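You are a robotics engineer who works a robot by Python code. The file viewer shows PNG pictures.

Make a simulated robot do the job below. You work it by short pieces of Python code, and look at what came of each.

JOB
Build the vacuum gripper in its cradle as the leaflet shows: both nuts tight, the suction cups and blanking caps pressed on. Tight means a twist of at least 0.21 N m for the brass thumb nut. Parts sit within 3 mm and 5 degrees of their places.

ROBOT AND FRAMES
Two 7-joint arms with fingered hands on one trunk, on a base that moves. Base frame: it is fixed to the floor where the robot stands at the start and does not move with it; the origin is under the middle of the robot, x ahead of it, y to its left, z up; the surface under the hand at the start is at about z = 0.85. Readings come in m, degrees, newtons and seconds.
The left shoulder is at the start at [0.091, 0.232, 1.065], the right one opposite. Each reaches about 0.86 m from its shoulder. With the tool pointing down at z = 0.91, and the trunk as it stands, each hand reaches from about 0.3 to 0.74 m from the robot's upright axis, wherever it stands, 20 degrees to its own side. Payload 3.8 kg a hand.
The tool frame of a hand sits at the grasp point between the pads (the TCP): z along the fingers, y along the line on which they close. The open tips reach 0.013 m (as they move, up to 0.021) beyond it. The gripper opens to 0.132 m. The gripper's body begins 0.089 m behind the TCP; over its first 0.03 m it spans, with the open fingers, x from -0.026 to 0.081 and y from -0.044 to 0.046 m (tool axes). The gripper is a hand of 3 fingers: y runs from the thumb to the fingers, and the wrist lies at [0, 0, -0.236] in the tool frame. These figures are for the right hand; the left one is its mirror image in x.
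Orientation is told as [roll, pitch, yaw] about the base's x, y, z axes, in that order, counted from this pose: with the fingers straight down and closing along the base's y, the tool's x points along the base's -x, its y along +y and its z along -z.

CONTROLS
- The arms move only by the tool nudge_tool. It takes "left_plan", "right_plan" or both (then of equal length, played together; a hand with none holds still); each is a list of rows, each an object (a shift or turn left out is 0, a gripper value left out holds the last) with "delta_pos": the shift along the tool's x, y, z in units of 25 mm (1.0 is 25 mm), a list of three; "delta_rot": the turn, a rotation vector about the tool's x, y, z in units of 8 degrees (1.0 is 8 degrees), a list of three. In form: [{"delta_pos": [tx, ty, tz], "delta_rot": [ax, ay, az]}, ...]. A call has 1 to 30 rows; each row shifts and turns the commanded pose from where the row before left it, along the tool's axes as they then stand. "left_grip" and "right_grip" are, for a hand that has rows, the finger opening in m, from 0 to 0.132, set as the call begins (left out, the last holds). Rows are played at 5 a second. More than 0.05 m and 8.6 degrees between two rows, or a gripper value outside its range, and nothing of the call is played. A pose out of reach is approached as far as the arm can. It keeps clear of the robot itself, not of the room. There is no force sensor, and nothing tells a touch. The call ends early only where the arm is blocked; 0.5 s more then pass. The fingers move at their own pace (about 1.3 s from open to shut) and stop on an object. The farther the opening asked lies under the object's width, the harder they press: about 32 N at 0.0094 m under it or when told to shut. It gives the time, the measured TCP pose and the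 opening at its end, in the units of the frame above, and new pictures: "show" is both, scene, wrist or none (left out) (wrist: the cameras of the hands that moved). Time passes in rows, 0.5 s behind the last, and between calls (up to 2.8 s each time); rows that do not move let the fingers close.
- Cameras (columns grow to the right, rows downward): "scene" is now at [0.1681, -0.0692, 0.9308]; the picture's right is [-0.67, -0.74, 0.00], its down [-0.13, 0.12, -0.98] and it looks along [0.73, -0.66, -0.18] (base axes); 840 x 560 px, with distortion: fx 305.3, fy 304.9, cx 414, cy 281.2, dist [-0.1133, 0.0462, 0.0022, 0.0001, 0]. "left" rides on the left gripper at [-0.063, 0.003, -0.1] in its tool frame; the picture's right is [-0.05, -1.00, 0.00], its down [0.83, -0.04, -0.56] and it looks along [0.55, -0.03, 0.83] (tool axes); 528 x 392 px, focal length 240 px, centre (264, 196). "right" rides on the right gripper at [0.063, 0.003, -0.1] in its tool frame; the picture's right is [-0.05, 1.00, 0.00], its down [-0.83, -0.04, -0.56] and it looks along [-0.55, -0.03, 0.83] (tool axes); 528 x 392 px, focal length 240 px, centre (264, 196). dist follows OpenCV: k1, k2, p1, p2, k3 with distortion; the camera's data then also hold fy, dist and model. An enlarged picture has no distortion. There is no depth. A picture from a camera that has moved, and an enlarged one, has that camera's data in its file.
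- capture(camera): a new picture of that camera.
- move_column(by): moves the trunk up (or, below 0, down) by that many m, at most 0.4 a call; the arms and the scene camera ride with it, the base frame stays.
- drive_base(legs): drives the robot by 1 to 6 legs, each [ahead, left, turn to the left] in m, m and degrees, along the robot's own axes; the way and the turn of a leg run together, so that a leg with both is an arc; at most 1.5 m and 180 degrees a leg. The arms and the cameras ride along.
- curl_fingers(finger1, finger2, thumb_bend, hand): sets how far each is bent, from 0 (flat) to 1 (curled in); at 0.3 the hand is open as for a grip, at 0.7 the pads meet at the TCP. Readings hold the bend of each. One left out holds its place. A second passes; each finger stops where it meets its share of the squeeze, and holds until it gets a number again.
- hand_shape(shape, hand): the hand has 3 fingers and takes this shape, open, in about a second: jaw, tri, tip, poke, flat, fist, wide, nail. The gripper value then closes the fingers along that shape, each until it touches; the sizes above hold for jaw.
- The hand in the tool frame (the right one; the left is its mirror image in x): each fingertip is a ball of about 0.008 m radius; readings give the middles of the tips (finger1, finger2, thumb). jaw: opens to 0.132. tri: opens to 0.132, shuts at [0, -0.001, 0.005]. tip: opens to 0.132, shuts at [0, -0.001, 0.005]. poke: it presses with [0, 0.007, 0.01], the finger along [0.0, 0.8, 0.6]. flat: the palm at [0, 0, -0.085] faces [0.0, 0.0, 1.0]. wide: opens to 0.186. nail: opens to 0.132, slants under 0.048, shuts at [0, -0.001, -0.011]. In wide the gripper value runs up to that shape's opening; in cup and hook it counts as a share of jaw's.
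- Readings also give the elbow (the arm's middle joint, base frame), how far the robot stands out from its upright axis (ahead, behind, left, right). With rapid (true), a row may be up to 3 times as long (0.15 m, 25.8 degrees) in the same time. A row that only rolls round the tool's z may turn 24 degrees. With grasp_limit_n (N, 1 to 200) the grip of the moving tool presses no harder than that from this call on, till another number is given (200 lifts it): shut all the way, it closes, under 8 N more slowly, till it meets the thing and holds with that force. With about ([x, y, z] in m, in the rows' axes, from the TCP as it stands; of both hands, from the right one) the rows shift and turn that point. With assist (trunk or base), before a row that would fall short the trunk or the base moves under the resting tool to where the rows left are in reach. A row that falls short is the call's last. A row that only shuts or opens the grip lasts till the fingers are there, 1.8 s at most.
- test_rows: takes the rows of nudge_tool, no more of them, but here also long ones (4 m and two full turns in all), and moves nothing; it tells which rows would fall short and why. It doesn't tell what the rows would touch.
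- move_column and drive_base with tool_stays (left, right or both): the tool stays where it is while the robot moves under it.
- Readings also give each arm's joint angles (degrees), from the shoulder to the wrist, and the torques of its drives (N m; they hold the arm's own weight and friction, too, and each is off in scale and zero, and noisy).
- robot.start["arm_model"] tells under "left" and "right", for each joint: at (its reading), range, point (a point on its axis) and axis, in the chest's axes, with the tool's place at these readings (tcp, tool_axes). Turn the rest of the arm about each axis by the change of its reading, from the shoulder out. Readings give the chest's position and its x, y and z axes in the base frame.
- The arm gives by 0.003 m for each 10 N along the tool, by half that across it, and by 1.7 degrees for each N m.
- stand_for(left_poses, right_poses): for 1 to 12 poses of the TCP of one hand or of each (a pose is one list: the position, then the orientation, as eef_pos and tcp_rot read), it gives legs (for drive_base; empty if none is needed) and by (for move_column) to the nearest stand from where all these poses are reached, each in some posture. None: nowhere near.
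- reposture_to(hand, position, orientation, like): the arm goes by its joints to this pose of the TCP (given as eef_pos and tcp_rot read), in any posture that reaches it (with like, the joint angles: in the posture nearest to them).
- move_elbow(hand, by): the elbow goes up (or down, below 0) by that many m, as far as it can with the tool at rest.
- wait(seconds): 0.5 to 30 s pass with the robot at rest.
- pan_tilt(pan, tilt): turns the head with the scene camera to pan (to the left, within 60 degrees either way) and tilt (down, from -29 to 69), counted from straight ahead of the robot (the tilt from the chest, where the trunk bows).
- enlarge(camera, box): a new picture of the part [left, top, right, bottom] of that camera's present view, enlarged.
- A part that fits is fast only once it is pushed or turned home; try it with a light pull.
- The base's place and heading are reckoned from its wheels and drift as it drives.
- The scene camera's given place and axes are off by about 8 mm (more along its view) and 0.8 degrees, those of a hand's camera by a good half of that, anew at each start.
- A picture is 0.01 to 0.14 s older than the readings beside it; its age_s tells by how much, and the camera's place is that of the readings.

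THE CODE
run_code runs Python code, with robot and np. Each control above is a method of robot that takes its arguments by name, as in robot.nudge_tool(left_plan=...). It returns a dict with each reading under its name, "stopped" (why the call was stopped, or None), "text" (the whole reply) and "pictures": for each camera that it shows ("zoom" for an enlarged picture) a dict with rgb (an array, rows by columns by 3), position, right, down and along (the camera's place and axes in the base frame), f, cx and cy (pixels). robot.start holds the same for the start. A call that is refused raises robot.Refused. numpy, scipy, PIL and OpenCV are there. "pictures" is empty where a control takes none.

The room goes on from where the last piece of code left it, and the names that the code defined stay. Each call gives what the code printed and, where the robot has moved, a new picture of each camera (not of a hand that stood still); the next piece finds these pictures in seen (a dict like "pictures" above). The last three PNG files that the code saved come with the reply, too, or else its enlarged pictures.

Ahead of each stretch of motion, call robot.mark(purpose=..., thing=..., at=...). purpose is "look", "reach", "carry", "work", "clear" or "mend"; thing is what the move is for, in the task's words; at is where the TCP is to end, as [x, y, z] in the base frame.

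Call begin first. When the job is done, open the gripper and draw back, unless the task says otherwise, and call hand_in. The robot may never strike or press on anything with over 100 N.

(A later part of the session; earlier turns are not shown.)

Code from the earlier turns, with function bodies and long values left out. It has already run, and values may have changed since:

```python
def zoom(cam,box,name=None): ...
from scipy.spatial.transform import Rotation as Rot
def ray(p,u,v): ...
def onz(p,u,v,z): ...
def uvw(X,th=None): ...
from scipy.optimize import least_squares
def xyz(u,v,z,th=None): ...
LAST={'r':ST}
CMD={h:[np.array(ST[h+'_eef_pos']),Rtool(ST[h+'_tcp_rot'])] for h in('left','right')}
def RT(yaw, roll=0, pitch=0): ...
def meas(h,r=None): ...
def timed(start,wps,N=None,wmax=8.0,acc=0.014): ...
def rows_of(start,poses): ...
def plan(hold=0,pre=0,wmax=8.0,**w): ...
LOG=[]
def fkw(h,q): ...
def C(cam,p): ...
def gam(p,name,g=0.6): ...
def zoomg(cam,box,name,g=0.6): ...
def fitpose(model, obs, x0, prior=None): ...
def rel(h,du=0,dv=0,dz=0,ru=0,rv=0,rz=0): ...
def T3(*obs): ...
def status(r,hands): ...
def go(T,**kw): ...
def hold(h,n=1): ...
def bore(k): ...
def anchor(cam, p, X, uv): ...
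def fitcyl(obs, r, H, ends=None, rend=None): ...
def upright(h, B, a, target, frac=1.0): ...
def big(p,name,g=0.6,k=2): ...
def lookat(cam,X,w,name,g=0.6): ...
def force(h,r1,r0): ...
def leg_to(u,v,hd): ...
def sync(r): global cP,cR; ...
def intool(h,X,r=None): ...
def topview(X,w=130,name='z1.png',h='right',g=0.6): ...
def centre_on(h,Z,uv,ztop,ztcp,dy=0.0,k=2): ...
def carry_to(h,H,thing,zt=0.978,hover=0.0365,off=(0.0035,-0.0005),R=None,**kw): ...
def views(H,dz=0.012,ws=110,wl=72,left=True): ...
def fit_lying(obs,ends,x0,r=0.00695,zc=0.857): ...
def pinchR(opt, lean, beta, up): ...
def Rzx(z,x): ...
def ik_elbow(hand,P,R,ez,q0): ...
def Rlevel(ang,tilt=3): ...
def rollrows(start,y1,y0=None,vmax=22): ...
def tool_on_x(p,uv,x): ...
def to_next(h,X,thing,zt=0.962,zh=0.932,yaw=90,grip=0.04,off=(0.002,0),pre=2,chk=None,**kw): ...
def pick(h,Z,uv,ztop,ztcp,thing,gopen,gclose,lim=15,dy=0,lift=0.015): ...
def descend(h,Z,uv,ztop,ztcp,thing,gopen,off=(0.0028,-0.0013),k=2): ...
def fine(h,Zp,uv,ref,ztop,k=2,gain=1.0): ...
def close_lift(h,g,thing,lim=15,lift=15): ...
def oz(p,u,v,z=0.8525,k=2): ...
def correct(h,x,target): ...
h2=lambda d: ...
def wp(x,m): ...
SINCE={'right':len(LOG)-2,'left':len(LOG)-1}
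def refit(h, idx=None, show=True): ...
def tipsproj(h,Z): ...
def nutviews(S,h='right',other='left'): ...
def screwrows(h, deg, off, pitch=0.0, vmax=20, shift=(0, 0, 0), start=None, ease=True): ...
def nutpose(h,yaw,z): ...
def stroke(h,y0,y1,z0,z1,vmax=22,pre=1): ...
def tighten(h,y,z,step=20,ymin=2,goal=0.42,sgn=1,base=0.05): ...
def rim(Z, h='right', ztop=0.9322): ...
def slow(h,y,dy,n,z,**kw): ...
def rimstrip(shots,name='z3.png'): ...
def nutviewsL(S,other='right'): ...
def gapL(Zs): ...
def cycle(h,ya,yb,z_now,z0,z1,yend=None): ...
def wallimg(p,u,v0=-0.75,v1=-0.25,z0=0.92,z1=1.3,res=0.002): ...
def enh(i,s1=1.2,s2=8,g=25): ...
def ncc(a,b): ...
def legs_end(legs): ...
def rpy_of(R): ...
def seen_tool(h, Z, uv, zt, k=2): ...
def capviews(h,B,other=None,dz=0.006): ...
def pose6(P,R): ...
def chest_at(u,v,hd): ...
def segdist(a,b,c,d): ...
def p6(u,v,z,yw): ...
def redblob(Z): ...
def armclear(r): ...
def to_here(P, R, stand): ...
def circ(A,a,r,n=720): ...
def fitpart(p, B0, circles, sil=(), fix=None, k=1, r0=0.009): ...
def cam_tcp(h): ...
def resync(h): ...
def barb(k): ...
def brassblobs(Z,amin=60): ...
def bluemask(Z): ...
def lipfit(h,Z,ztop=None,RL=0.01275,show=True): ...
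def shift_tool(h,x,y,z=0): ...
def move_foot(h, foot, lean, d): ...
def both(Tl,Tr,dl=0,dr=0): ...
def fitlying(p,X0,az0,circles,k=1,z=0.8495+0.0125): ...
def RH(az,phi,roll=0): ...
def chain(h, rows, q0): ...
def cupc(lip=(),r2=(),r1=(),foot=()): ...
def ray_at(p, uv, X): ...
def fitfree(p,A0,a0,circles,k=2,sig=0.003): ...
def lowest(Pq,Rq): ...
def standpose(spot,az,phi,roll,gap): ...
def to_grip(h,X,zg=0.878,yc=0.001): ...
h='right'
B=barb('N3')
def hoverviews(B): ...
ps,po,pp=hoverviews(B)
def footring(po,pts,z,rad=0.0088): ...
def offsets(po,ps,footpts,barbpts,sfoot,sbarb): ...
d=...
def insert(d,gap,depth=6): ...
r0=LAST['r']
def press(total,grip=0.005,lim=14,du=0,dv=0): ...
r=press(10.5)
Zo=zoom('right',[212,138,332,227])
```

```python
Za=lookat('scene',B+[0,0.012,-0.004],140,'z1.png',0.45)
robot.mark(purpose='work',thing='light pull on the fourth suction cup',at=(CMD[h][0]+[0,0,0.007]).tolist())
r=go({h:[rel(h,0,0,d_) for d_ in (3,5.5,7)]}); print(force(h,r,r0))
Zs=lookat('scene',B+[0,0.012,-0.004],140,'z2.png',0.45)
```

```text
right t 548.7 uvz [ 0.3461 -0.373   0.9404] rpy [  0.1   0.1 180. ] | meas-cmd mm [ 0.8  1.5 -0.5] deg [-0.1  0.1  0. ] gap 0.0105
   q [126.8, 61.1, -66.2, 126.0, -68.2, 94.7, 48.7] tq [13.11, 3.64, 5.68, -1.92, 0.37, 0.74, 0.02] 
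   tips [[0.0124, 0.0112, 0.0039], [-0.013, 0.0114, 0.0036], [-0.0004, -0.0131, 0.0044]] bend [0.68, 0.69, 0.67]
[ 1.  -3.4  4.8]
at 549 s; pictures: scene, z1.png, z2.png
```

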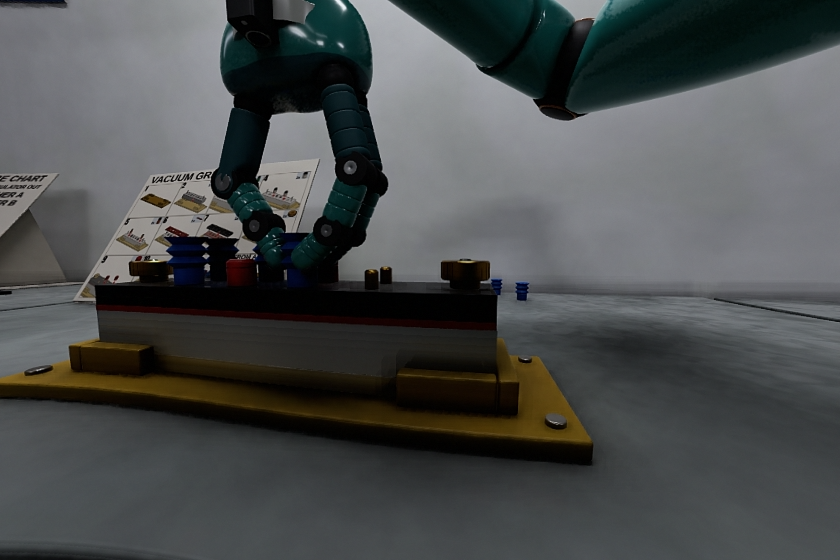

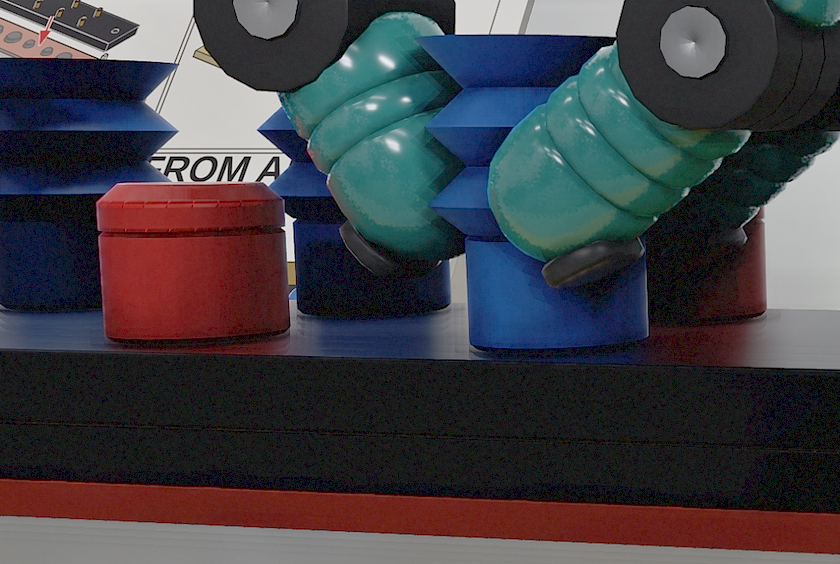

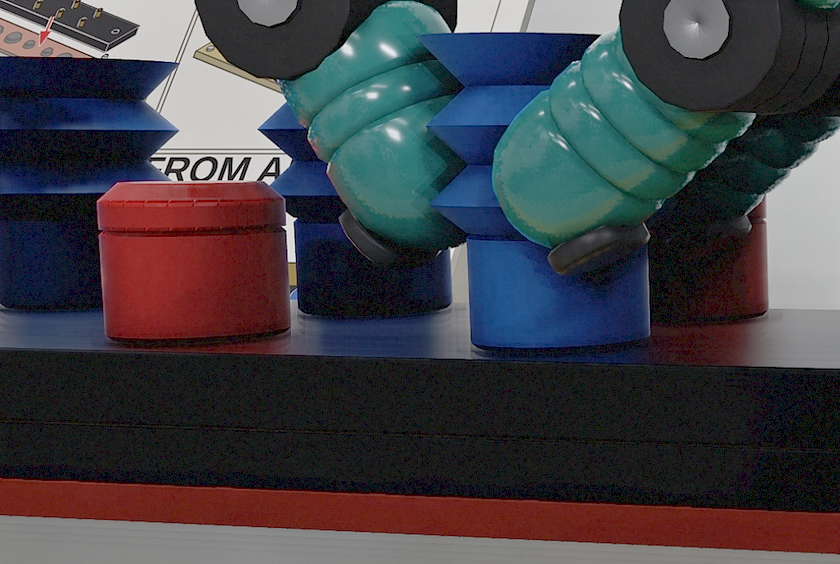

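```python
cR_=xyz(0.7587,-0.5722,0.882)
robot.mark(purpose='reach',thing='fifth suction cup',at=(cR_-[0,0,0.009]).tolist())
pre=[rel(h,0,0,0),rel(h,0,0,3),rel(h,0,0,12)]
Tr=pre+timed(pre[-1],[(pre[-1][0]+[0,0,0.045],RT(180),0.025,0.015),(xyz(0.65,-0.52,0.975),RT(180),0.042,0.06),(cR_+xyz(0,0.001,0.028),RT(180),0.035,0)]); print(len(Tr))
SINCE[h]=len(LOG)
r=go({h:Tr},right_grip=0.026,grasp_limit_n=200)
ZR=zoom('right',[180,110,350,236]); big(ZR,'z1.png',0.6); XR=lipfit('right',ZR,0.882)
Za=lookat('scene',B+[0,0.012,0.008],190,'z2.png',0.45)
```

```text
19
right t 553.9 uvz [ 0.7572 -0.5697  0.9107] rpy [  0.1   0.1 180. ] | meas-cmd mm [-1.5  1.5  0.7] deg [-0.1  0.1  0. ] gap 0.0254
   q [103.9, 93.7, -67.0, 74.9, -80.6, 96.2, -39.3] tq [10.24, 7.0, 5.72, -0.9, -0.07, 0.09, 0.05] 
   tips [[0.0118, 0.0217, 0.0058], [-0.0122, 0.0198, 0.0049], [0.0003, -0.0211, 0.0028]] bend [0.62, 0.63, 0.62]
right lip at given z [ 0.7588 -0.5723  0.882 ] radius 12.64 tool [ 1.6  2.5 28.7] | by size [ 0.7583 -0.5723  0.8809] tool [ 1.1  2.5 29.8] inl 1.00
at 554 s; pictures: scene, right, z1.png, z2.png
```

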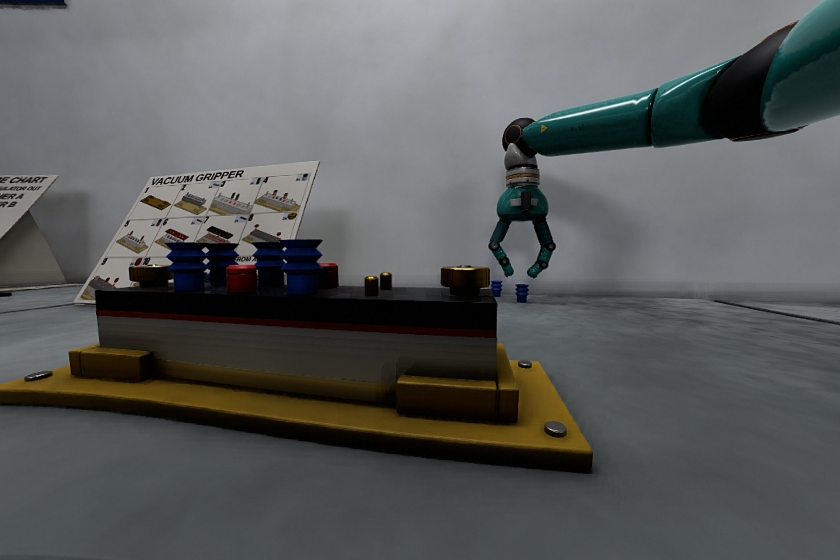

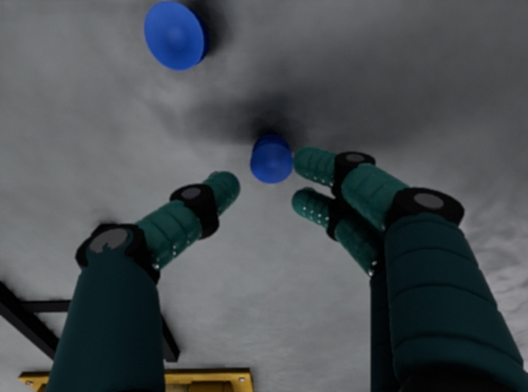

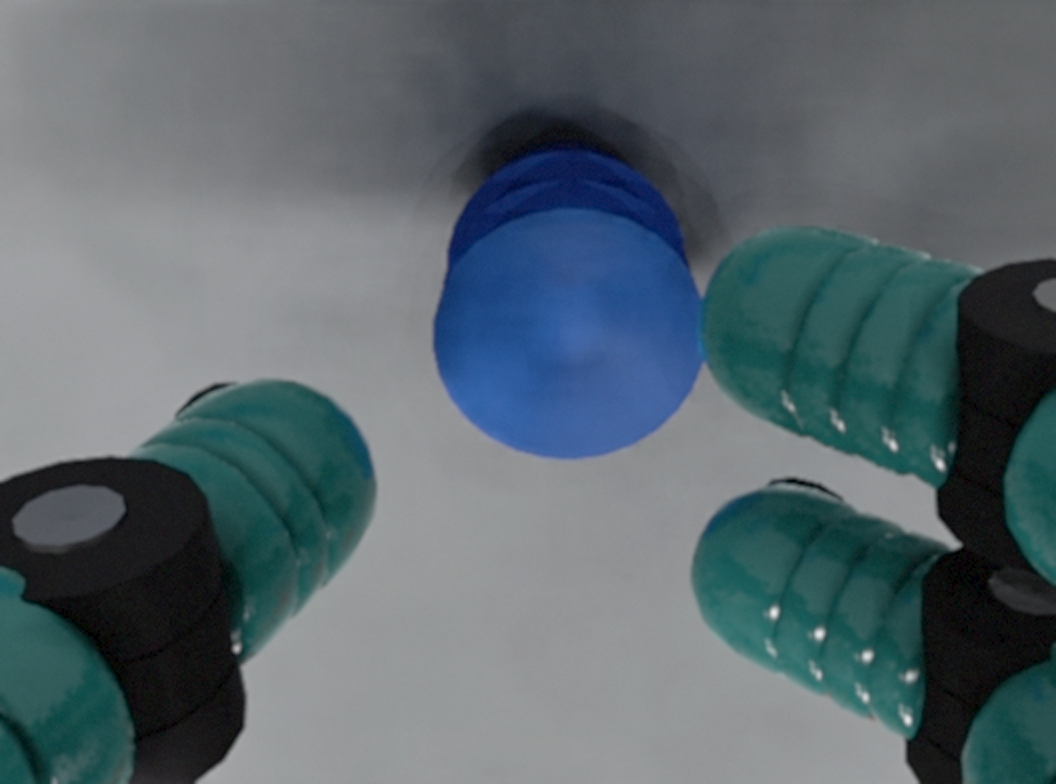

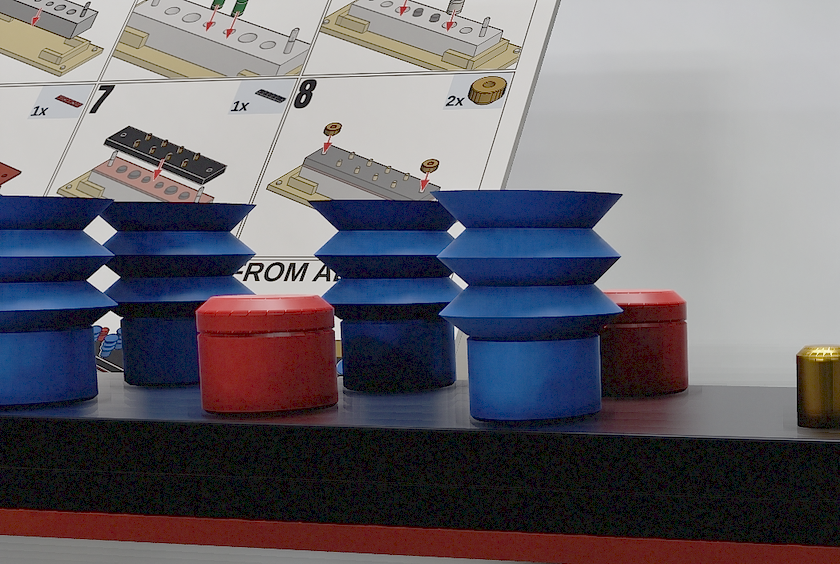

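```python
Zb=zoom('right',[120,0,230,82]); Xa_=lipfit('right',Zb,0.882)
r=go(plan(right=to_grip('right',(XR[0]+XR[1])/2,zg=0.8725,yc=0.0005)),right_grip=0.036)
ZR=zoom('right',[180,120,350,266]); big(ZR,'z1.png',0.6); XR=lipfit('right',ZR,0.882)
Zk=lookat('scene',np.array([0.7587,-0.572,0.872]),70,'z2.png',0.45)
```

```text
right lip at given z [ 0.8229 -0.5315  0.882 ] radius 12.93 tool [ 65.7 -38.3  28.7] | by size [ 0.8228 -0.532   0.8838] tool [ 65.6 -37.8  27. ] inl 0.68
right t 555.4 uvz [ 0.7593 -0.5722  0.8736] rpy [  0.1   0.2 180. ] | meas-cmd mm [-0.8  1.1  1.8] deg [-0.1  0.2  0. ] gap 0.0354
   q [99.2, 94.0, -67.9, 76.5, -80.1, 90.6, -39.2] tq [10.33, 7.01, 5.7, -1.26, -0.06, 0.14, 0.0] 
   tips [[0.0123, 0.0269, 0.0062], [-0.012, 0.0262, 0.0049], [0.0, -0.0271, 0.004]] bend [0.59, 0.59, 0.59]
right lip at given z [ 0.7586 -0.5707  0.882 ] radius 12.65 tool [-0.7 -1.5 -8.4] | by size [ 0.7581 -0.5706  0.8813] tool [-1.2 -1.5 -7.7] inl 1.00
at 555 s; pictures: scene, right, z1.png, z2.png
```

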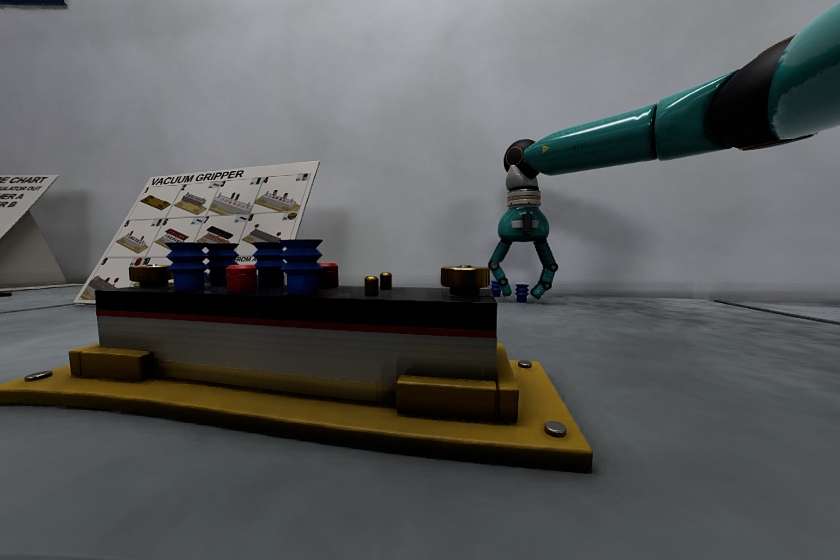

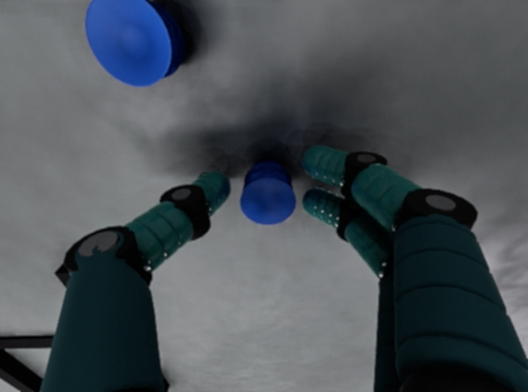

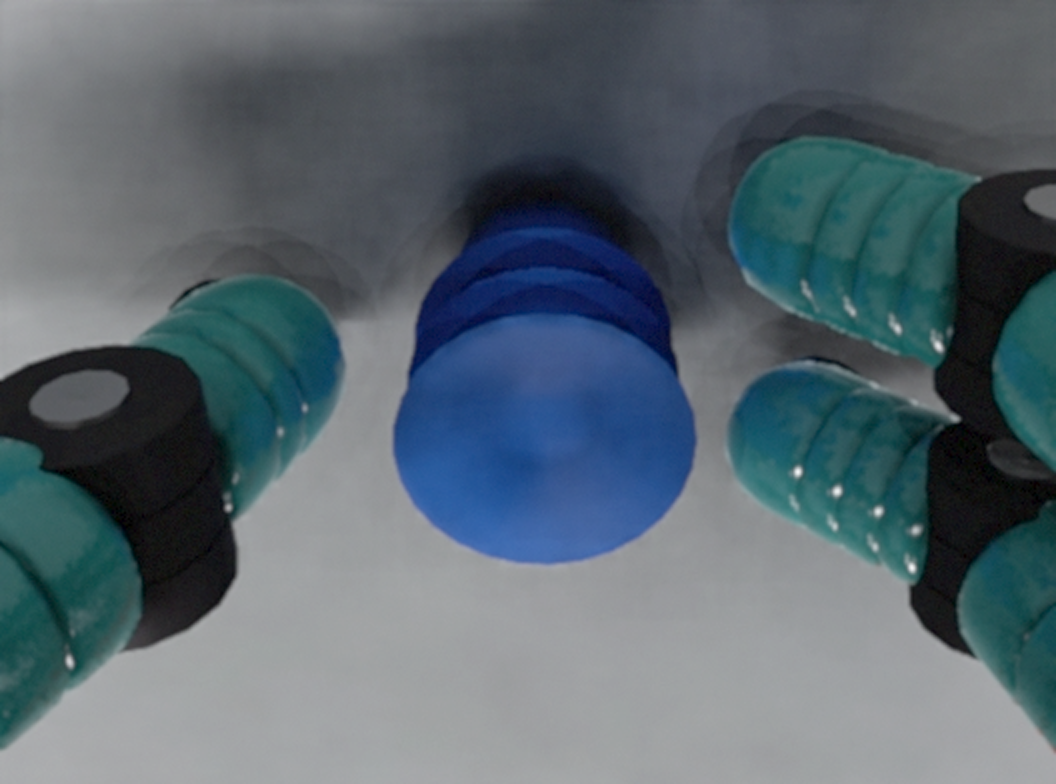

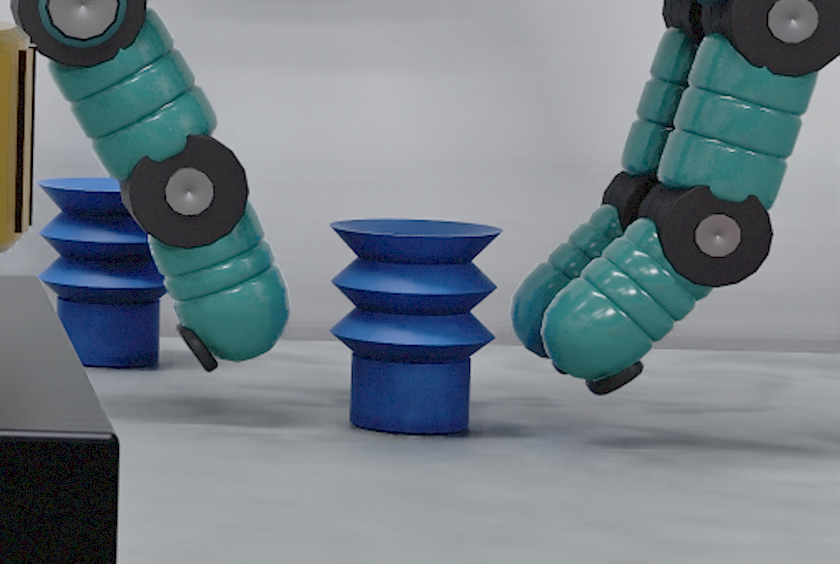

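```python
r=go({h:[shift_tool(h,-1,-2.2,0)]*4},right_grip=0.010,grasp_limit_n=10)
Zo=zoom('right',[212,145,332,234]); big(Zo,'z1.png',0.5); po=C('right',Zo)
Zk=lookat('scene',np.array([0.7587,-0.572,0.872]),70,'z2.png',0.45)
```

```text
right t 556.6 uvz [ 0.7588 -0.5705  0.8737] rpy [  0.    0.2 180. ] | meas-cmd mm [-0.3  0.6  1.9] deg [-0.   0.2  0. ] gap 0.0188
   q [99.3, 93.7, -67.8, 76.5, -80.2, 90.7, -39.0] tq [10.12, 7.64, 5.67, -1.0, -0.02, 0.13, 0.04] 
   tips [[0.0122, 0.014, 0.0036], [-0.012, 0.0169, 0.0042], [0.0005, -0.0156, 0.0031]] bend [0.67, 0.64, 0.64]
at 557 s; pictures: scene, right, z1.png, z2.png
```

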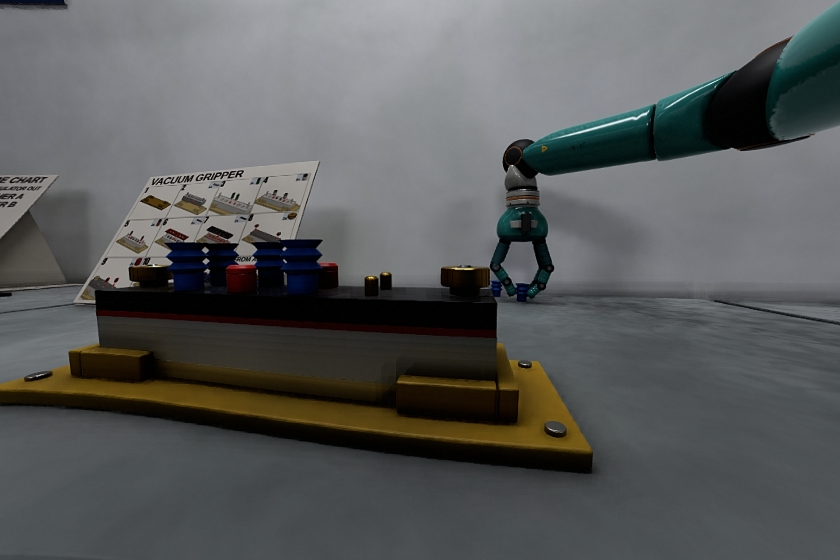

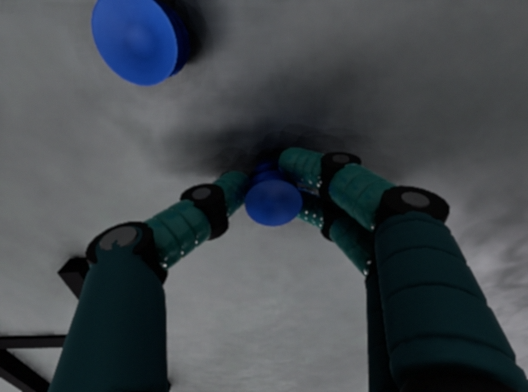

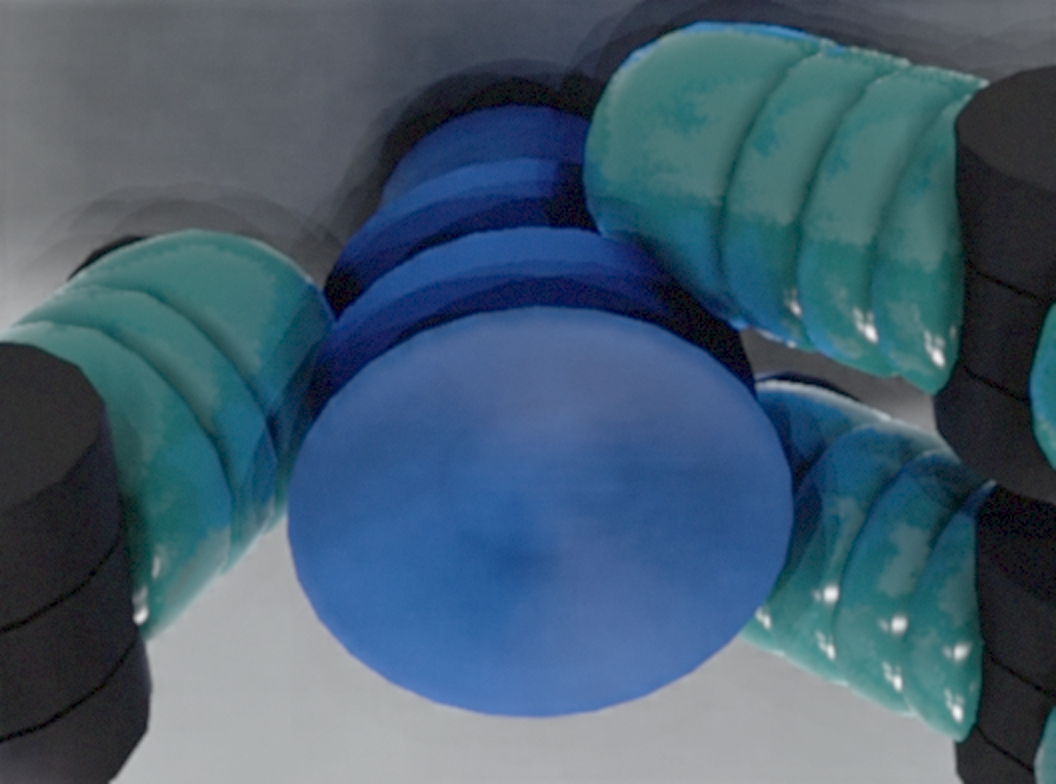

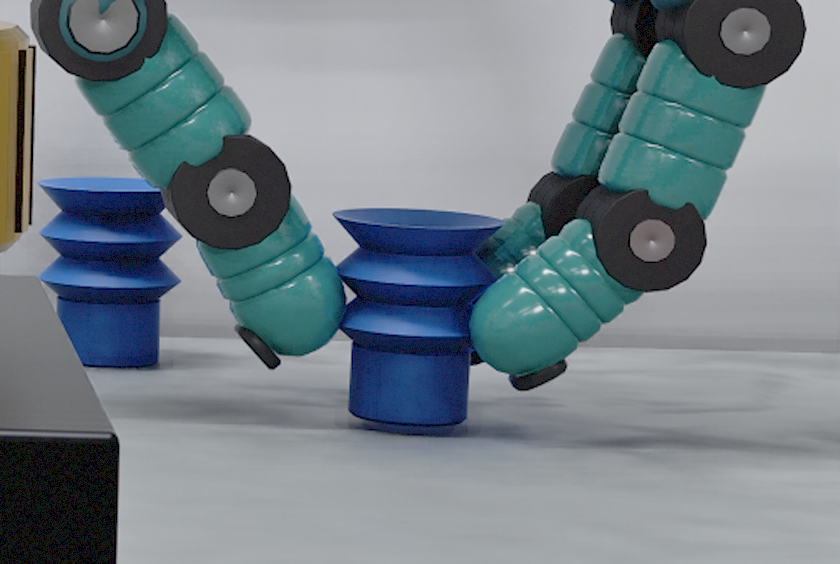

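```python
P,R=meas(h)
A_,a_=fitfree(po,P+R@[0,0.001,0.022],np.array([0,0,1.]),cupc([(289,510),(793,510),(545,306),(540,716),(370,348),(700,351),(380,673),(710,664)],[(545,227),(420,255),(350,312),(630,240)],[(530,157),(420,184),(340,255)],[(525,105),(450,123),(395,170),(580,115)]))
ft=R.T@(A_-P); print('foot tool',(ft*1000).round(1),'lean u,v',np.degrees(uvw(a_)[:2]).round(1))
XF4=onz(pp,770/2,175/2,0.9275); print(uvw(XF4),barb('F4'))
refit(h); B=barb('F4')
Rq=RT(180); Pq=(XF4*0.7+xyz(*B)*0.3)+[0,0,0.009]-Rq@ft
robot.mark(purpose='carry',thing='fifth suction cup to far barb 4',at=(Pq-[0,0,0.02]).tolist())
Pc=CMD[h][0]
T=plan(right=[(Pc+[0,0,0.035],Rq,0.016,0.015),(xyz(0.64,-0.53,0.985),Rq,0.038,0.06),(Pq+[0,0,0.03],Rq,0.038,0.018),(Pq,Rq,0.010,0)]); print(len(T[h]))
r=go(T)
ps,po,pp=hoverviews(B)
```

```text
rms 3.29
foot tool [ 0.1  1.6 22. ] lean u,v [ 0.1 -0.6]
[ 0.3748 -0.4193  0.9275] [ 0.3711 -0.4211  0.9275]
refit right [-0.8  1.1  1.6] [-0.07 -0.17 -0.01] rms 0.59
17
right t 560.5 uvz [ 0.3734 -0.4201  0.9576] rpy [  0.1  -0.3 180. ] | meas-cmd mm [-0.1 -1.8 -0.9] deg [-0.1 -0.3  0. ] gap 0.01
   q [125.8, 72.0, -62.4, 130.5, -63.3, 96.7, 43.6] tq [10.51, 1.9, 4.6, -2.19, -0.1, 0.05, 0.1] 
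   tips [[0.0118, 0.0129, 0.0057], [-0.0126, 0.0132, 0.0053], [-0.0002, -0.0144, 0.0038]] bend [0.67, 0.67, 0.67]
at 560 s; pictures: scene, right, z1.png, z2.png, z3.png
```

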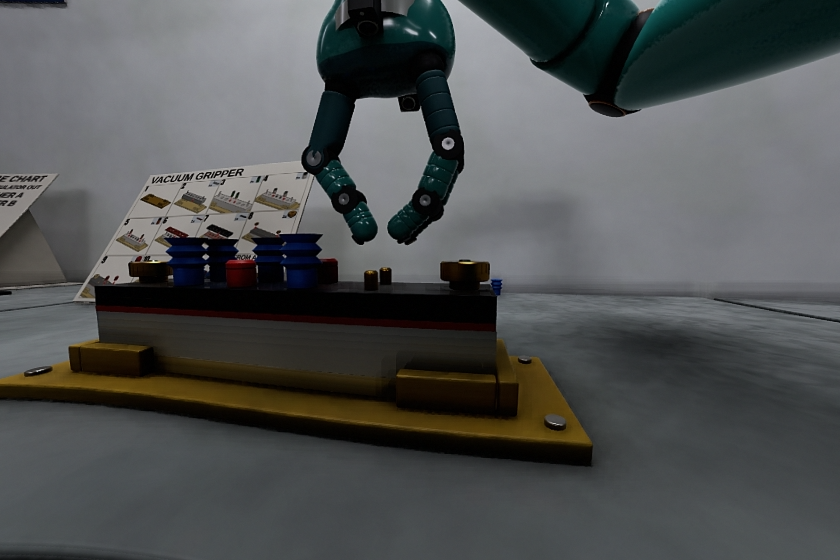

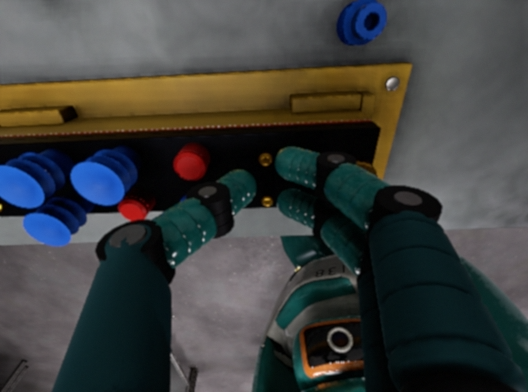

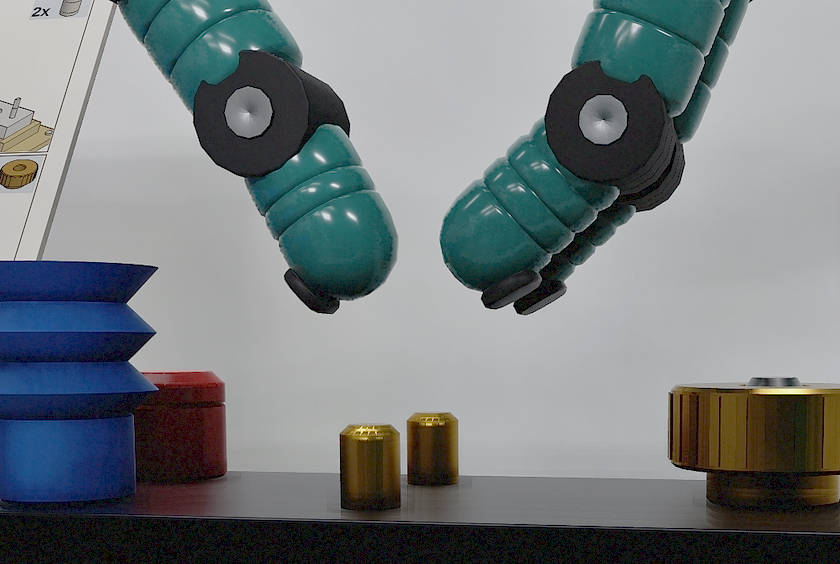

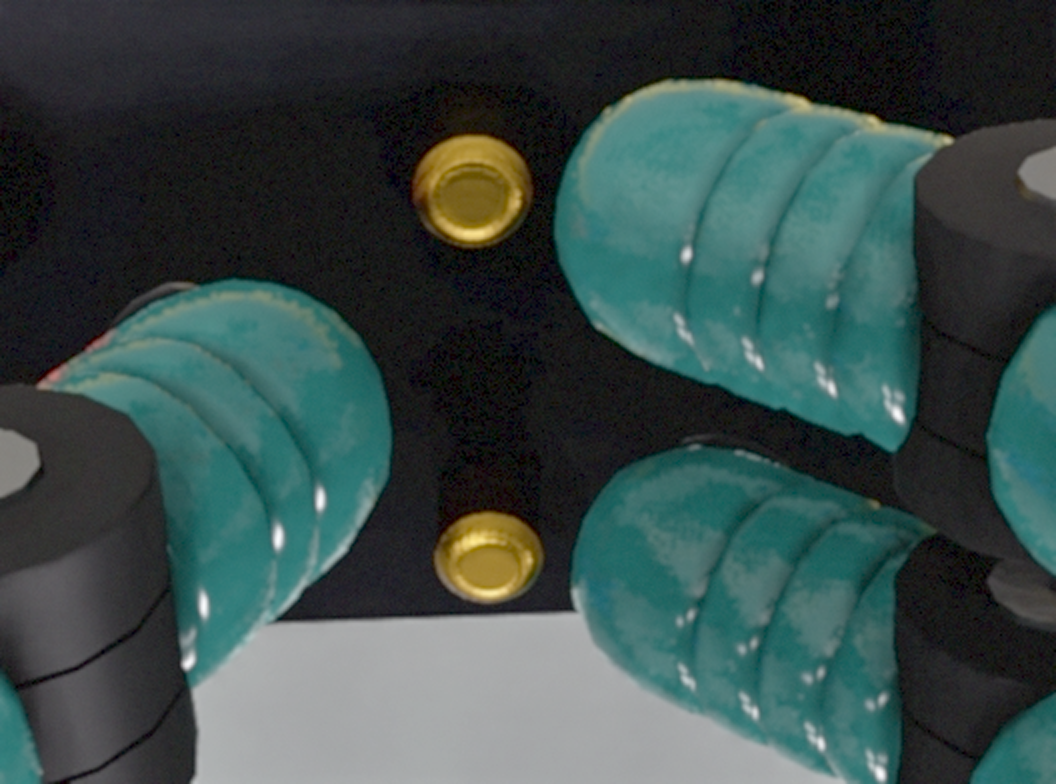

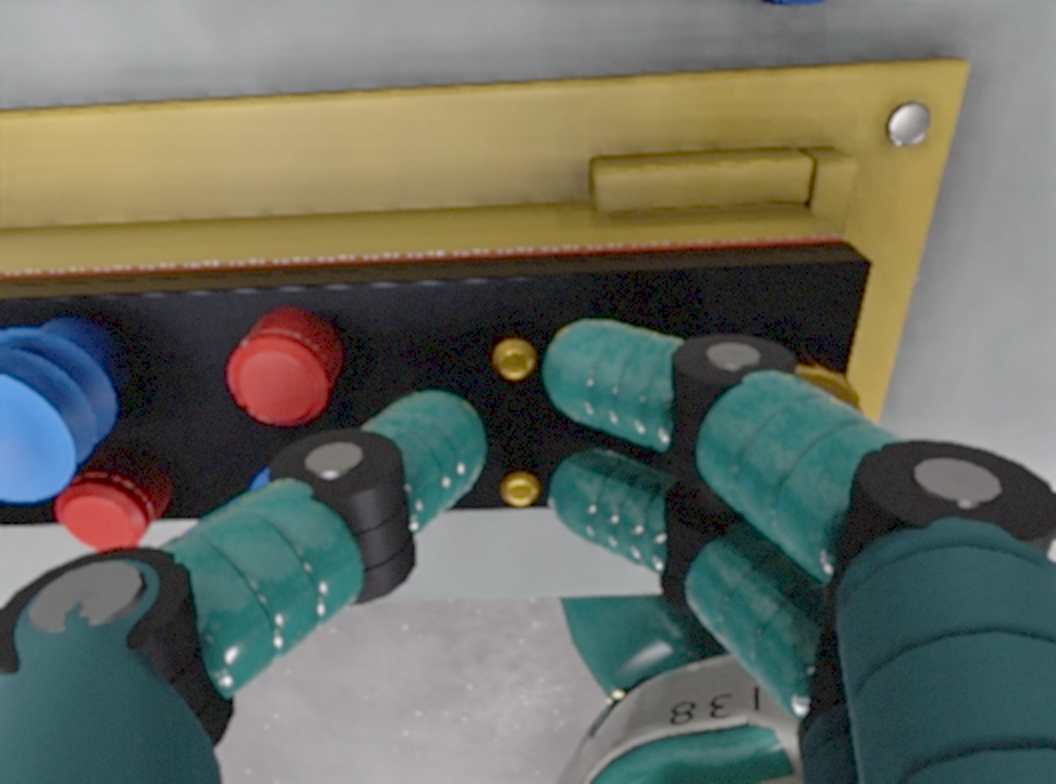

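```python
Zu=zoom('right',[310,0,420,82]); big(Zu,'z1.png',0.55); pu=C('right',Zu)
Zf=robot.capture(camera='right')['pictures']['right']; pf=C('right',Zf)
print('cradle corner',uvw(onz(pf,412,63,0.857)))
Zl=robot.capture(camera='left')['pictures']['left']
XF4=onz(po,473/2,197/2,0.9275); XN4=onz(po,489/2,563/2,0.9275); print('F4',uvw(XF4),'N4',uvw(XN4))
print(uvw(onz(pf,370,18,0.8818)),uvw(onz(pf,355,26,0.8495)))
```

```text
cradle corner [ 0.4132 -0.5273  0.857 ]
F4 [ 0.3741 -0.4185  0.9275] N4 [ 0.3441 -0.4183  0.9275]
[ 0.4407 -0.483   0.8818] [ 0.4377 -0.4847  0.8495]
at 560 s; pictures: z1.png
```

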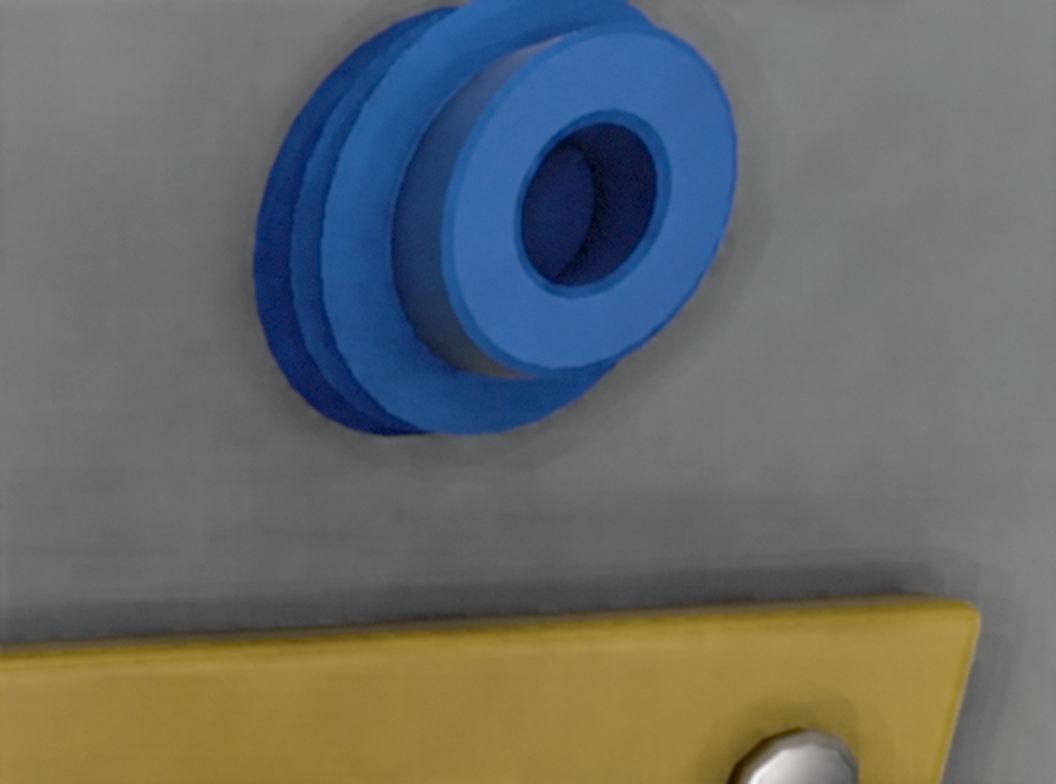

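```python
def RR(az,phi,roll=0): return RH(az,phi)@np.diag([-1.,-1,1])@Rot.from_euler('z',roll,degrees=True).as_matrix()
print(np.abs(RR(0,0)-RT(180)).max())
cU=xyz(0.4403,-0.4835,0.8818); Pg=cU+[0,0,-0.002]
base=[(CMD[h][0]+[0,0,0.03],RR(0,0)),(Pg+[0,0,0.11],RR(0,0)),(Pg,RR(0,0))]
def thin(T,k): return T[k-1::k]+([T[-1]] if len(T)%k else [])
for spot in ((0.60,-0.58),(0.66,-0.60),(0.56,-0.53),(0.62,-0.68)):
  for az in (20,40,60,80):
    S=xyz(spot[0],spot[1],0.875)
    m1=timed((Pg,RR(0,0)),[(Pg+[0,0,0.04],RR(0,0),0.02,0.015),(S+[0,0,0.04],RR(az,-50),0.04,0.02),(S,RR(az,-62),0.02,0)])
    rows=base+thin(m1,2)+[(S+[0,0,0.04],RR(az,-40)),(S,RR(az,6))]
    t=robot.test_rows(right_plan=rows_of(CMD[h],rows))['text']
    c=chain(h,rows,LAST['r']['right_joint angles']); q=c[-3][1]
    print(spot,az,len(m1),t.split('\n')[0][:80],'| mine',round(max(a for a,_ in c),1),q.round(0),uvw(fkw(h,q)[2][3]).round(2),'then',c[-1][1].round(0))
```

```text
1.1102230246251565e-16
(0.6, -0.58) 20 13 right hand would fall short: row 6, 7, 8, 9, 10, 11 (row 6: joint 4, 6 at its en | mine 51.8 [ -66.  102.   72.  144. -164.   68.   18.] [ 0.47 -0.9   1.13] then [-61. 113.  91. 105. -72.  88. -38.]
(0.6, -0.58) 40 14 right hand would fall short: row 7, 8, 9, 10, 11 (row 7: joint 4 at its end (1 i | mine 22.9 [ -47.   76.   53.  144. -164.   33.  -13.] [ 0.37 -0.99  1.08] then [-50. 114.  80. 106. -72.  88. -57.]
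(0.6, -0.58) 60 16 right hand would fall short: row 7, 8, 9, 10, 11, 12 (row 7: joint 2, 4 at its e | mine 15.8 [ 83. 140. -99. 141. -87. -18. -94.] [ 0.37 -0.93  1.2 ] then [ 15. 135.  -1. 110. -52.  67. -87.]
(0.6, -0.58) 80 17 every row is in reach | mine 2.4 [ 133.  147. -126.  124.  -34.   32. -164.] [ 0.35 -0.98  1.07] then [124. 107. -93. 117. -77.  90. -92.]
(0.66, -0.6) 20 13 right hand would fall short: row 7, 8, 9, 10, 11 (row 7: joint 2, 4 at its end ( | mine 16.7 [ 159.  147. -145.  144. -164.   61.  -18.] [ 0.39 -0.95  1.  ] then [ 155.  106. -131.   99.  -71.   86.  -50.]
(0.66, -0.6) 40 14 every row is in reach | mine 0.8 [ 128.  145. -125.  140. -164.   24.  -17.] [ 0.35 -0.97  1.09] then [ 132.  106. -105.  101.  -74.   89.  -68.]
(0.66, -0.6) 60 16 every row is in reach | mine 0.1 [ 132.  147. -125.  126.  -58.   15. -133.] [ 0.35 -0.98  1.07] then [125. 106. -98. 102. -76.  90. -86.]
(0.66, -0.6) 80 18 every row is in reach | mine 0.0 [ 151.  147. -132.  109.  -43.   45. -159.] [ 0.37 -0.96  1.02] then [ 141.  106. -114.  104.  -77.   88. -104.]
(0.56, -0.53) 20 13 right hand would fall short: row 6, 7, 8, 9, 10, 11, 12 (row 6: joint 4 at its e | mine 62.5 [ -66.  125.   73.  144. -162.   92.   30.] [ 0.53 -0.78  1.11] then [-59. 119.  91. 110. -71.  87. -28.]
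(0.56, -0.53) 40 14 right hand would fall short: row 6, 7, 8, 9, 10, 11 (row 6: joint 4 at its end ( | mine 57.3 [ -52.   92.   59.  144. -164.   41.   -1.] [ 0.43 -0.94  1.11] then [-58. 120.  91. 110. -72.  88. -46.]
(0.56, -0.53) 60 16 right hand would fall short: row 7, 8, 9, 10, 11, 12 (row 7: joint 4 at its end  | mine 14.1 [ -52.   81.   55.  144. -164.   18.  -19.] [ 0.39 -0.98  1.1 ] then [-49. 121.  81. 111. -72.  88. -65.]
(0.56, -0.53) 80 17 right hand would fall short: row 7, 8, 9, 10, 11, 12 (row 7: joint 2, 4 at its e | mine 12.0 [ 121.  140. -120.  136.  -25.   16. -170.] [ 0.37 -0.96  1.11] then [115. 100. -80. 121. -76.  91. -80.]
(0.62, -0.68) 20 13 right hand would fall short: row 6, 7, 8, 9, 10, 11, 12 (row 6: joint 4 at its e | mine 54.6 [ 113.  147. -115.  144. -164.   37.   -1.] [ 0.33 -0.97  1.13] then [117. 122. -91. 112. -72.  88. -53.]
(0.62, -0.68) 40 14 right hand would fall short: row 6, 7, 8, 9, 10, 11, 12 (row 6: joint 2, 4 at it | mine 56.0 [ 105.  147. -111.  138. -164.   12.  -10.] [ 0.33 -0.97  1.15] then [106. 122. -82. 113. -72.  87. -72.]
(0.62, -0.68) 60 16 right hand would fall short: row 7, 8, 9, 10, 11, 12, 13 (row 7: joint 2, 4 at i | mine 48.1 [ 110.  147. -115.  123.  -14.   21. -172.] [ 0.33 -0.97  1.14] then [ 86. 123. -65. 114. -70.  83. -92.]
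(0.62, -0.68) 80 18 right hand would fall short: row 7, 9, 10, 11, 12, 13, 14 (row 7: joint 2, 4 at  | mine 33.0 [ 129.  147. -121.  107.  -26.   51. -172.] [ 0.35 -0.98  1.08] then [ 101.  123.  -76.  116.  -75.   86. -109.]
at 560 s; pictures: scene
```

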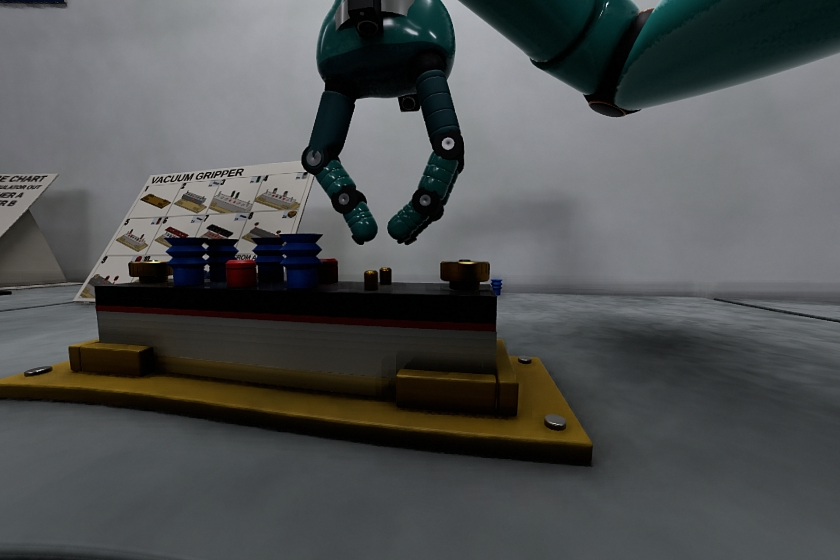

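```python
spot=(0.68,-0.55); az1=65; S=xyz(*spot,0.875)
m1=timed((Pg,RR(0,0)),[(Pg+[0,0,0.04],RR(0,0),0.02,0.015),(S+[0,0,0.04],RR(az1,-50),0.04,0.02),(S,RR(az1,-62),0.02,0)])
rows1=base+thin(m1,3)+[(S+[0,0,0.04],RR(az1,-40)),(S,RR(az1,6))]
print(robot.test_rows(right_plan=rows_of(CMD[h],rows1))['text'].split('\n')[0]); c1=chain(h,rows1,LAST['r']['right_joint angles']); print(c1[-3][1].round(0),c1[-1][1].round(0))
for az2 in (100,120,135,150,165,180):
    F_=XF4+[0,0,0.03]
    m2=timed((S,RR(az1,6)),[(S+[0,0,0.05],RR(az1,0),0.03,0.02),(xyz(0.50,-0.48,1.0),RR((az1+az2)/2,-45),0.04,0.03),(F_+[0,0,0.02],RR(az2,-83),0.04,0.01),(F_-[0,0,0.018],RR(az2,-83),0.02,0)])
    rows=rows1+thin(m2,2)
    t=robot.test_rows(right_plan=rows_of(CMD[h],rows))['text'] if len(rows)<=30 else 'long'
    c=chain(h,thin(m2,2),c1[-1][1]); q=c[-1][1]
    print(az2,len(m2),len(rows),t.split('\n')[0][:130],'| mine',round(max(a for a,_ in c),1),q.round(0),uvw(fkw(h,q)[2][3]).round(2))
for sp2,az2 in (((0.68,-0.55),65),((0.70,-0.55),60),((0.66,-0.52),72),((0.70,-0.58),55)):
    S2=xyz(*sp2,0.871)
    m2=timed((S,RR(az1,6)),[(S+[0,0,0.03],RR(az1,0),0.03,0.02),(S2+[0,0,0.03],RR(az2,-76),0.04,0.01),(S2,RR(az2,-76.5),0.02,0)])
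    rows=rows1+thin(m2,2); t=robot.test_rows(right_plan=rows_of(CMD[h],rows))['text']; c=chain(h,thin(m2,2),c1[-1][1]); q=c[-1][1]
    print(sp2,az2,t.split('\n')[0][:130],'| mine',round(max(a for a,_ in c),1),q.round(0))
```

```text
every row is in reach
[ 145.  140. -133.  121.  -66.   19. -125.] [ 141.   95. -118.   94.  -72.   85.  -91.]
100 17 20 right hand would fall short: row 16, 17, 18, 19, 20 (row 16: joint 4 at its end (1 is at the shoulder); short by 0.017 m and 5.0 d | mine 56.4 [ 158.  140. -147.  144.  -28.   24. -172.] [ 0.41 -0.95  1.02]
120 18 20 right hand would fall short: row 19, 20 (row 19: joint 3, 4, 7 at its end (1 is at the shoulder); short by 0.012 m and 4.0 degrees | mine 33.2 [ 161.  135. -147.  144.  -26.   33. -172.] [ 0.43 -0.93  1.04]
135 19 21 right hand would fall short: row 19, 20, 21 (row 19: joint 1, 3, 7 at its end (1 is at the shoulder); short by 0.019 m and 7.0 deg | mine 59.7 [ 167.  131. -147.  138.  -22.   47. -172.] [ 0.46 -0.92  1.05]
150 20 21 right hand would fall short: row 19, 20, 21 (row 19: joint 7 at its end (1 is at the shoulder); short by 0.026 m and 10.0 degrees; | mine 94.9 [ 170.  126. -147.  134.  -19.   58. -172.] [ 0.47 -0.9   1.07]
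165 22 22 right hand would fall short: row 19, 20, 21, 22 (row 19: joint 7 at its end (1 is at the shoulder); short by 0.016 m and 7.0 degre | mine 136.5 [ 170.  119. -144.  131.  -15.   67. -172.] [ 0.49 -0.88  1.1 ]
180 23 23 every row is in reach | mine 0.1 [  69.   64.  -33.   99.  -25.   96. -172.] [ 0.55 -0.71  0.93]
(0.68, -0.55) 65 right hand would fall short: row 19 (row 19: joint 2, 7 at its end (1 is at the shoulder); short by 0.008 m and 1.0 degrees; anoth | mine 6.8 [ 156.  147. -146.  117.  -28.   14. -172.]
(0.7, -0.55) 60 right hand would fall short: row 19 (row 19: joint 2, 3 at its end (1 is at the shoulder); short by 0.003 m and 0.0 degrees; anoth | mine 2.8 [ 157.  147. -147.  117.  -28.    9. -172.]
(0.66, -0.52) 72 right hand would fall short: row 18, 19 (row 18: joint 2, 3, 7 at its end (1 is at the shoulder); short by 0.003 m and 1.0 degrees | mine 9.0 [ 158.  146. -147.  118.  -30.   19. -172.]
(0.7, -0.58) 55 right hand would fall short: row 18, 19 (row 18: joint 2 at its end (1 is at the shoulder); short by 0.009 m and 2.0 degrees; anot | mine 10.6 [ 150.  147. -143.  120.  -25.    4. -172.]
at 560 s; pictures: scene
```

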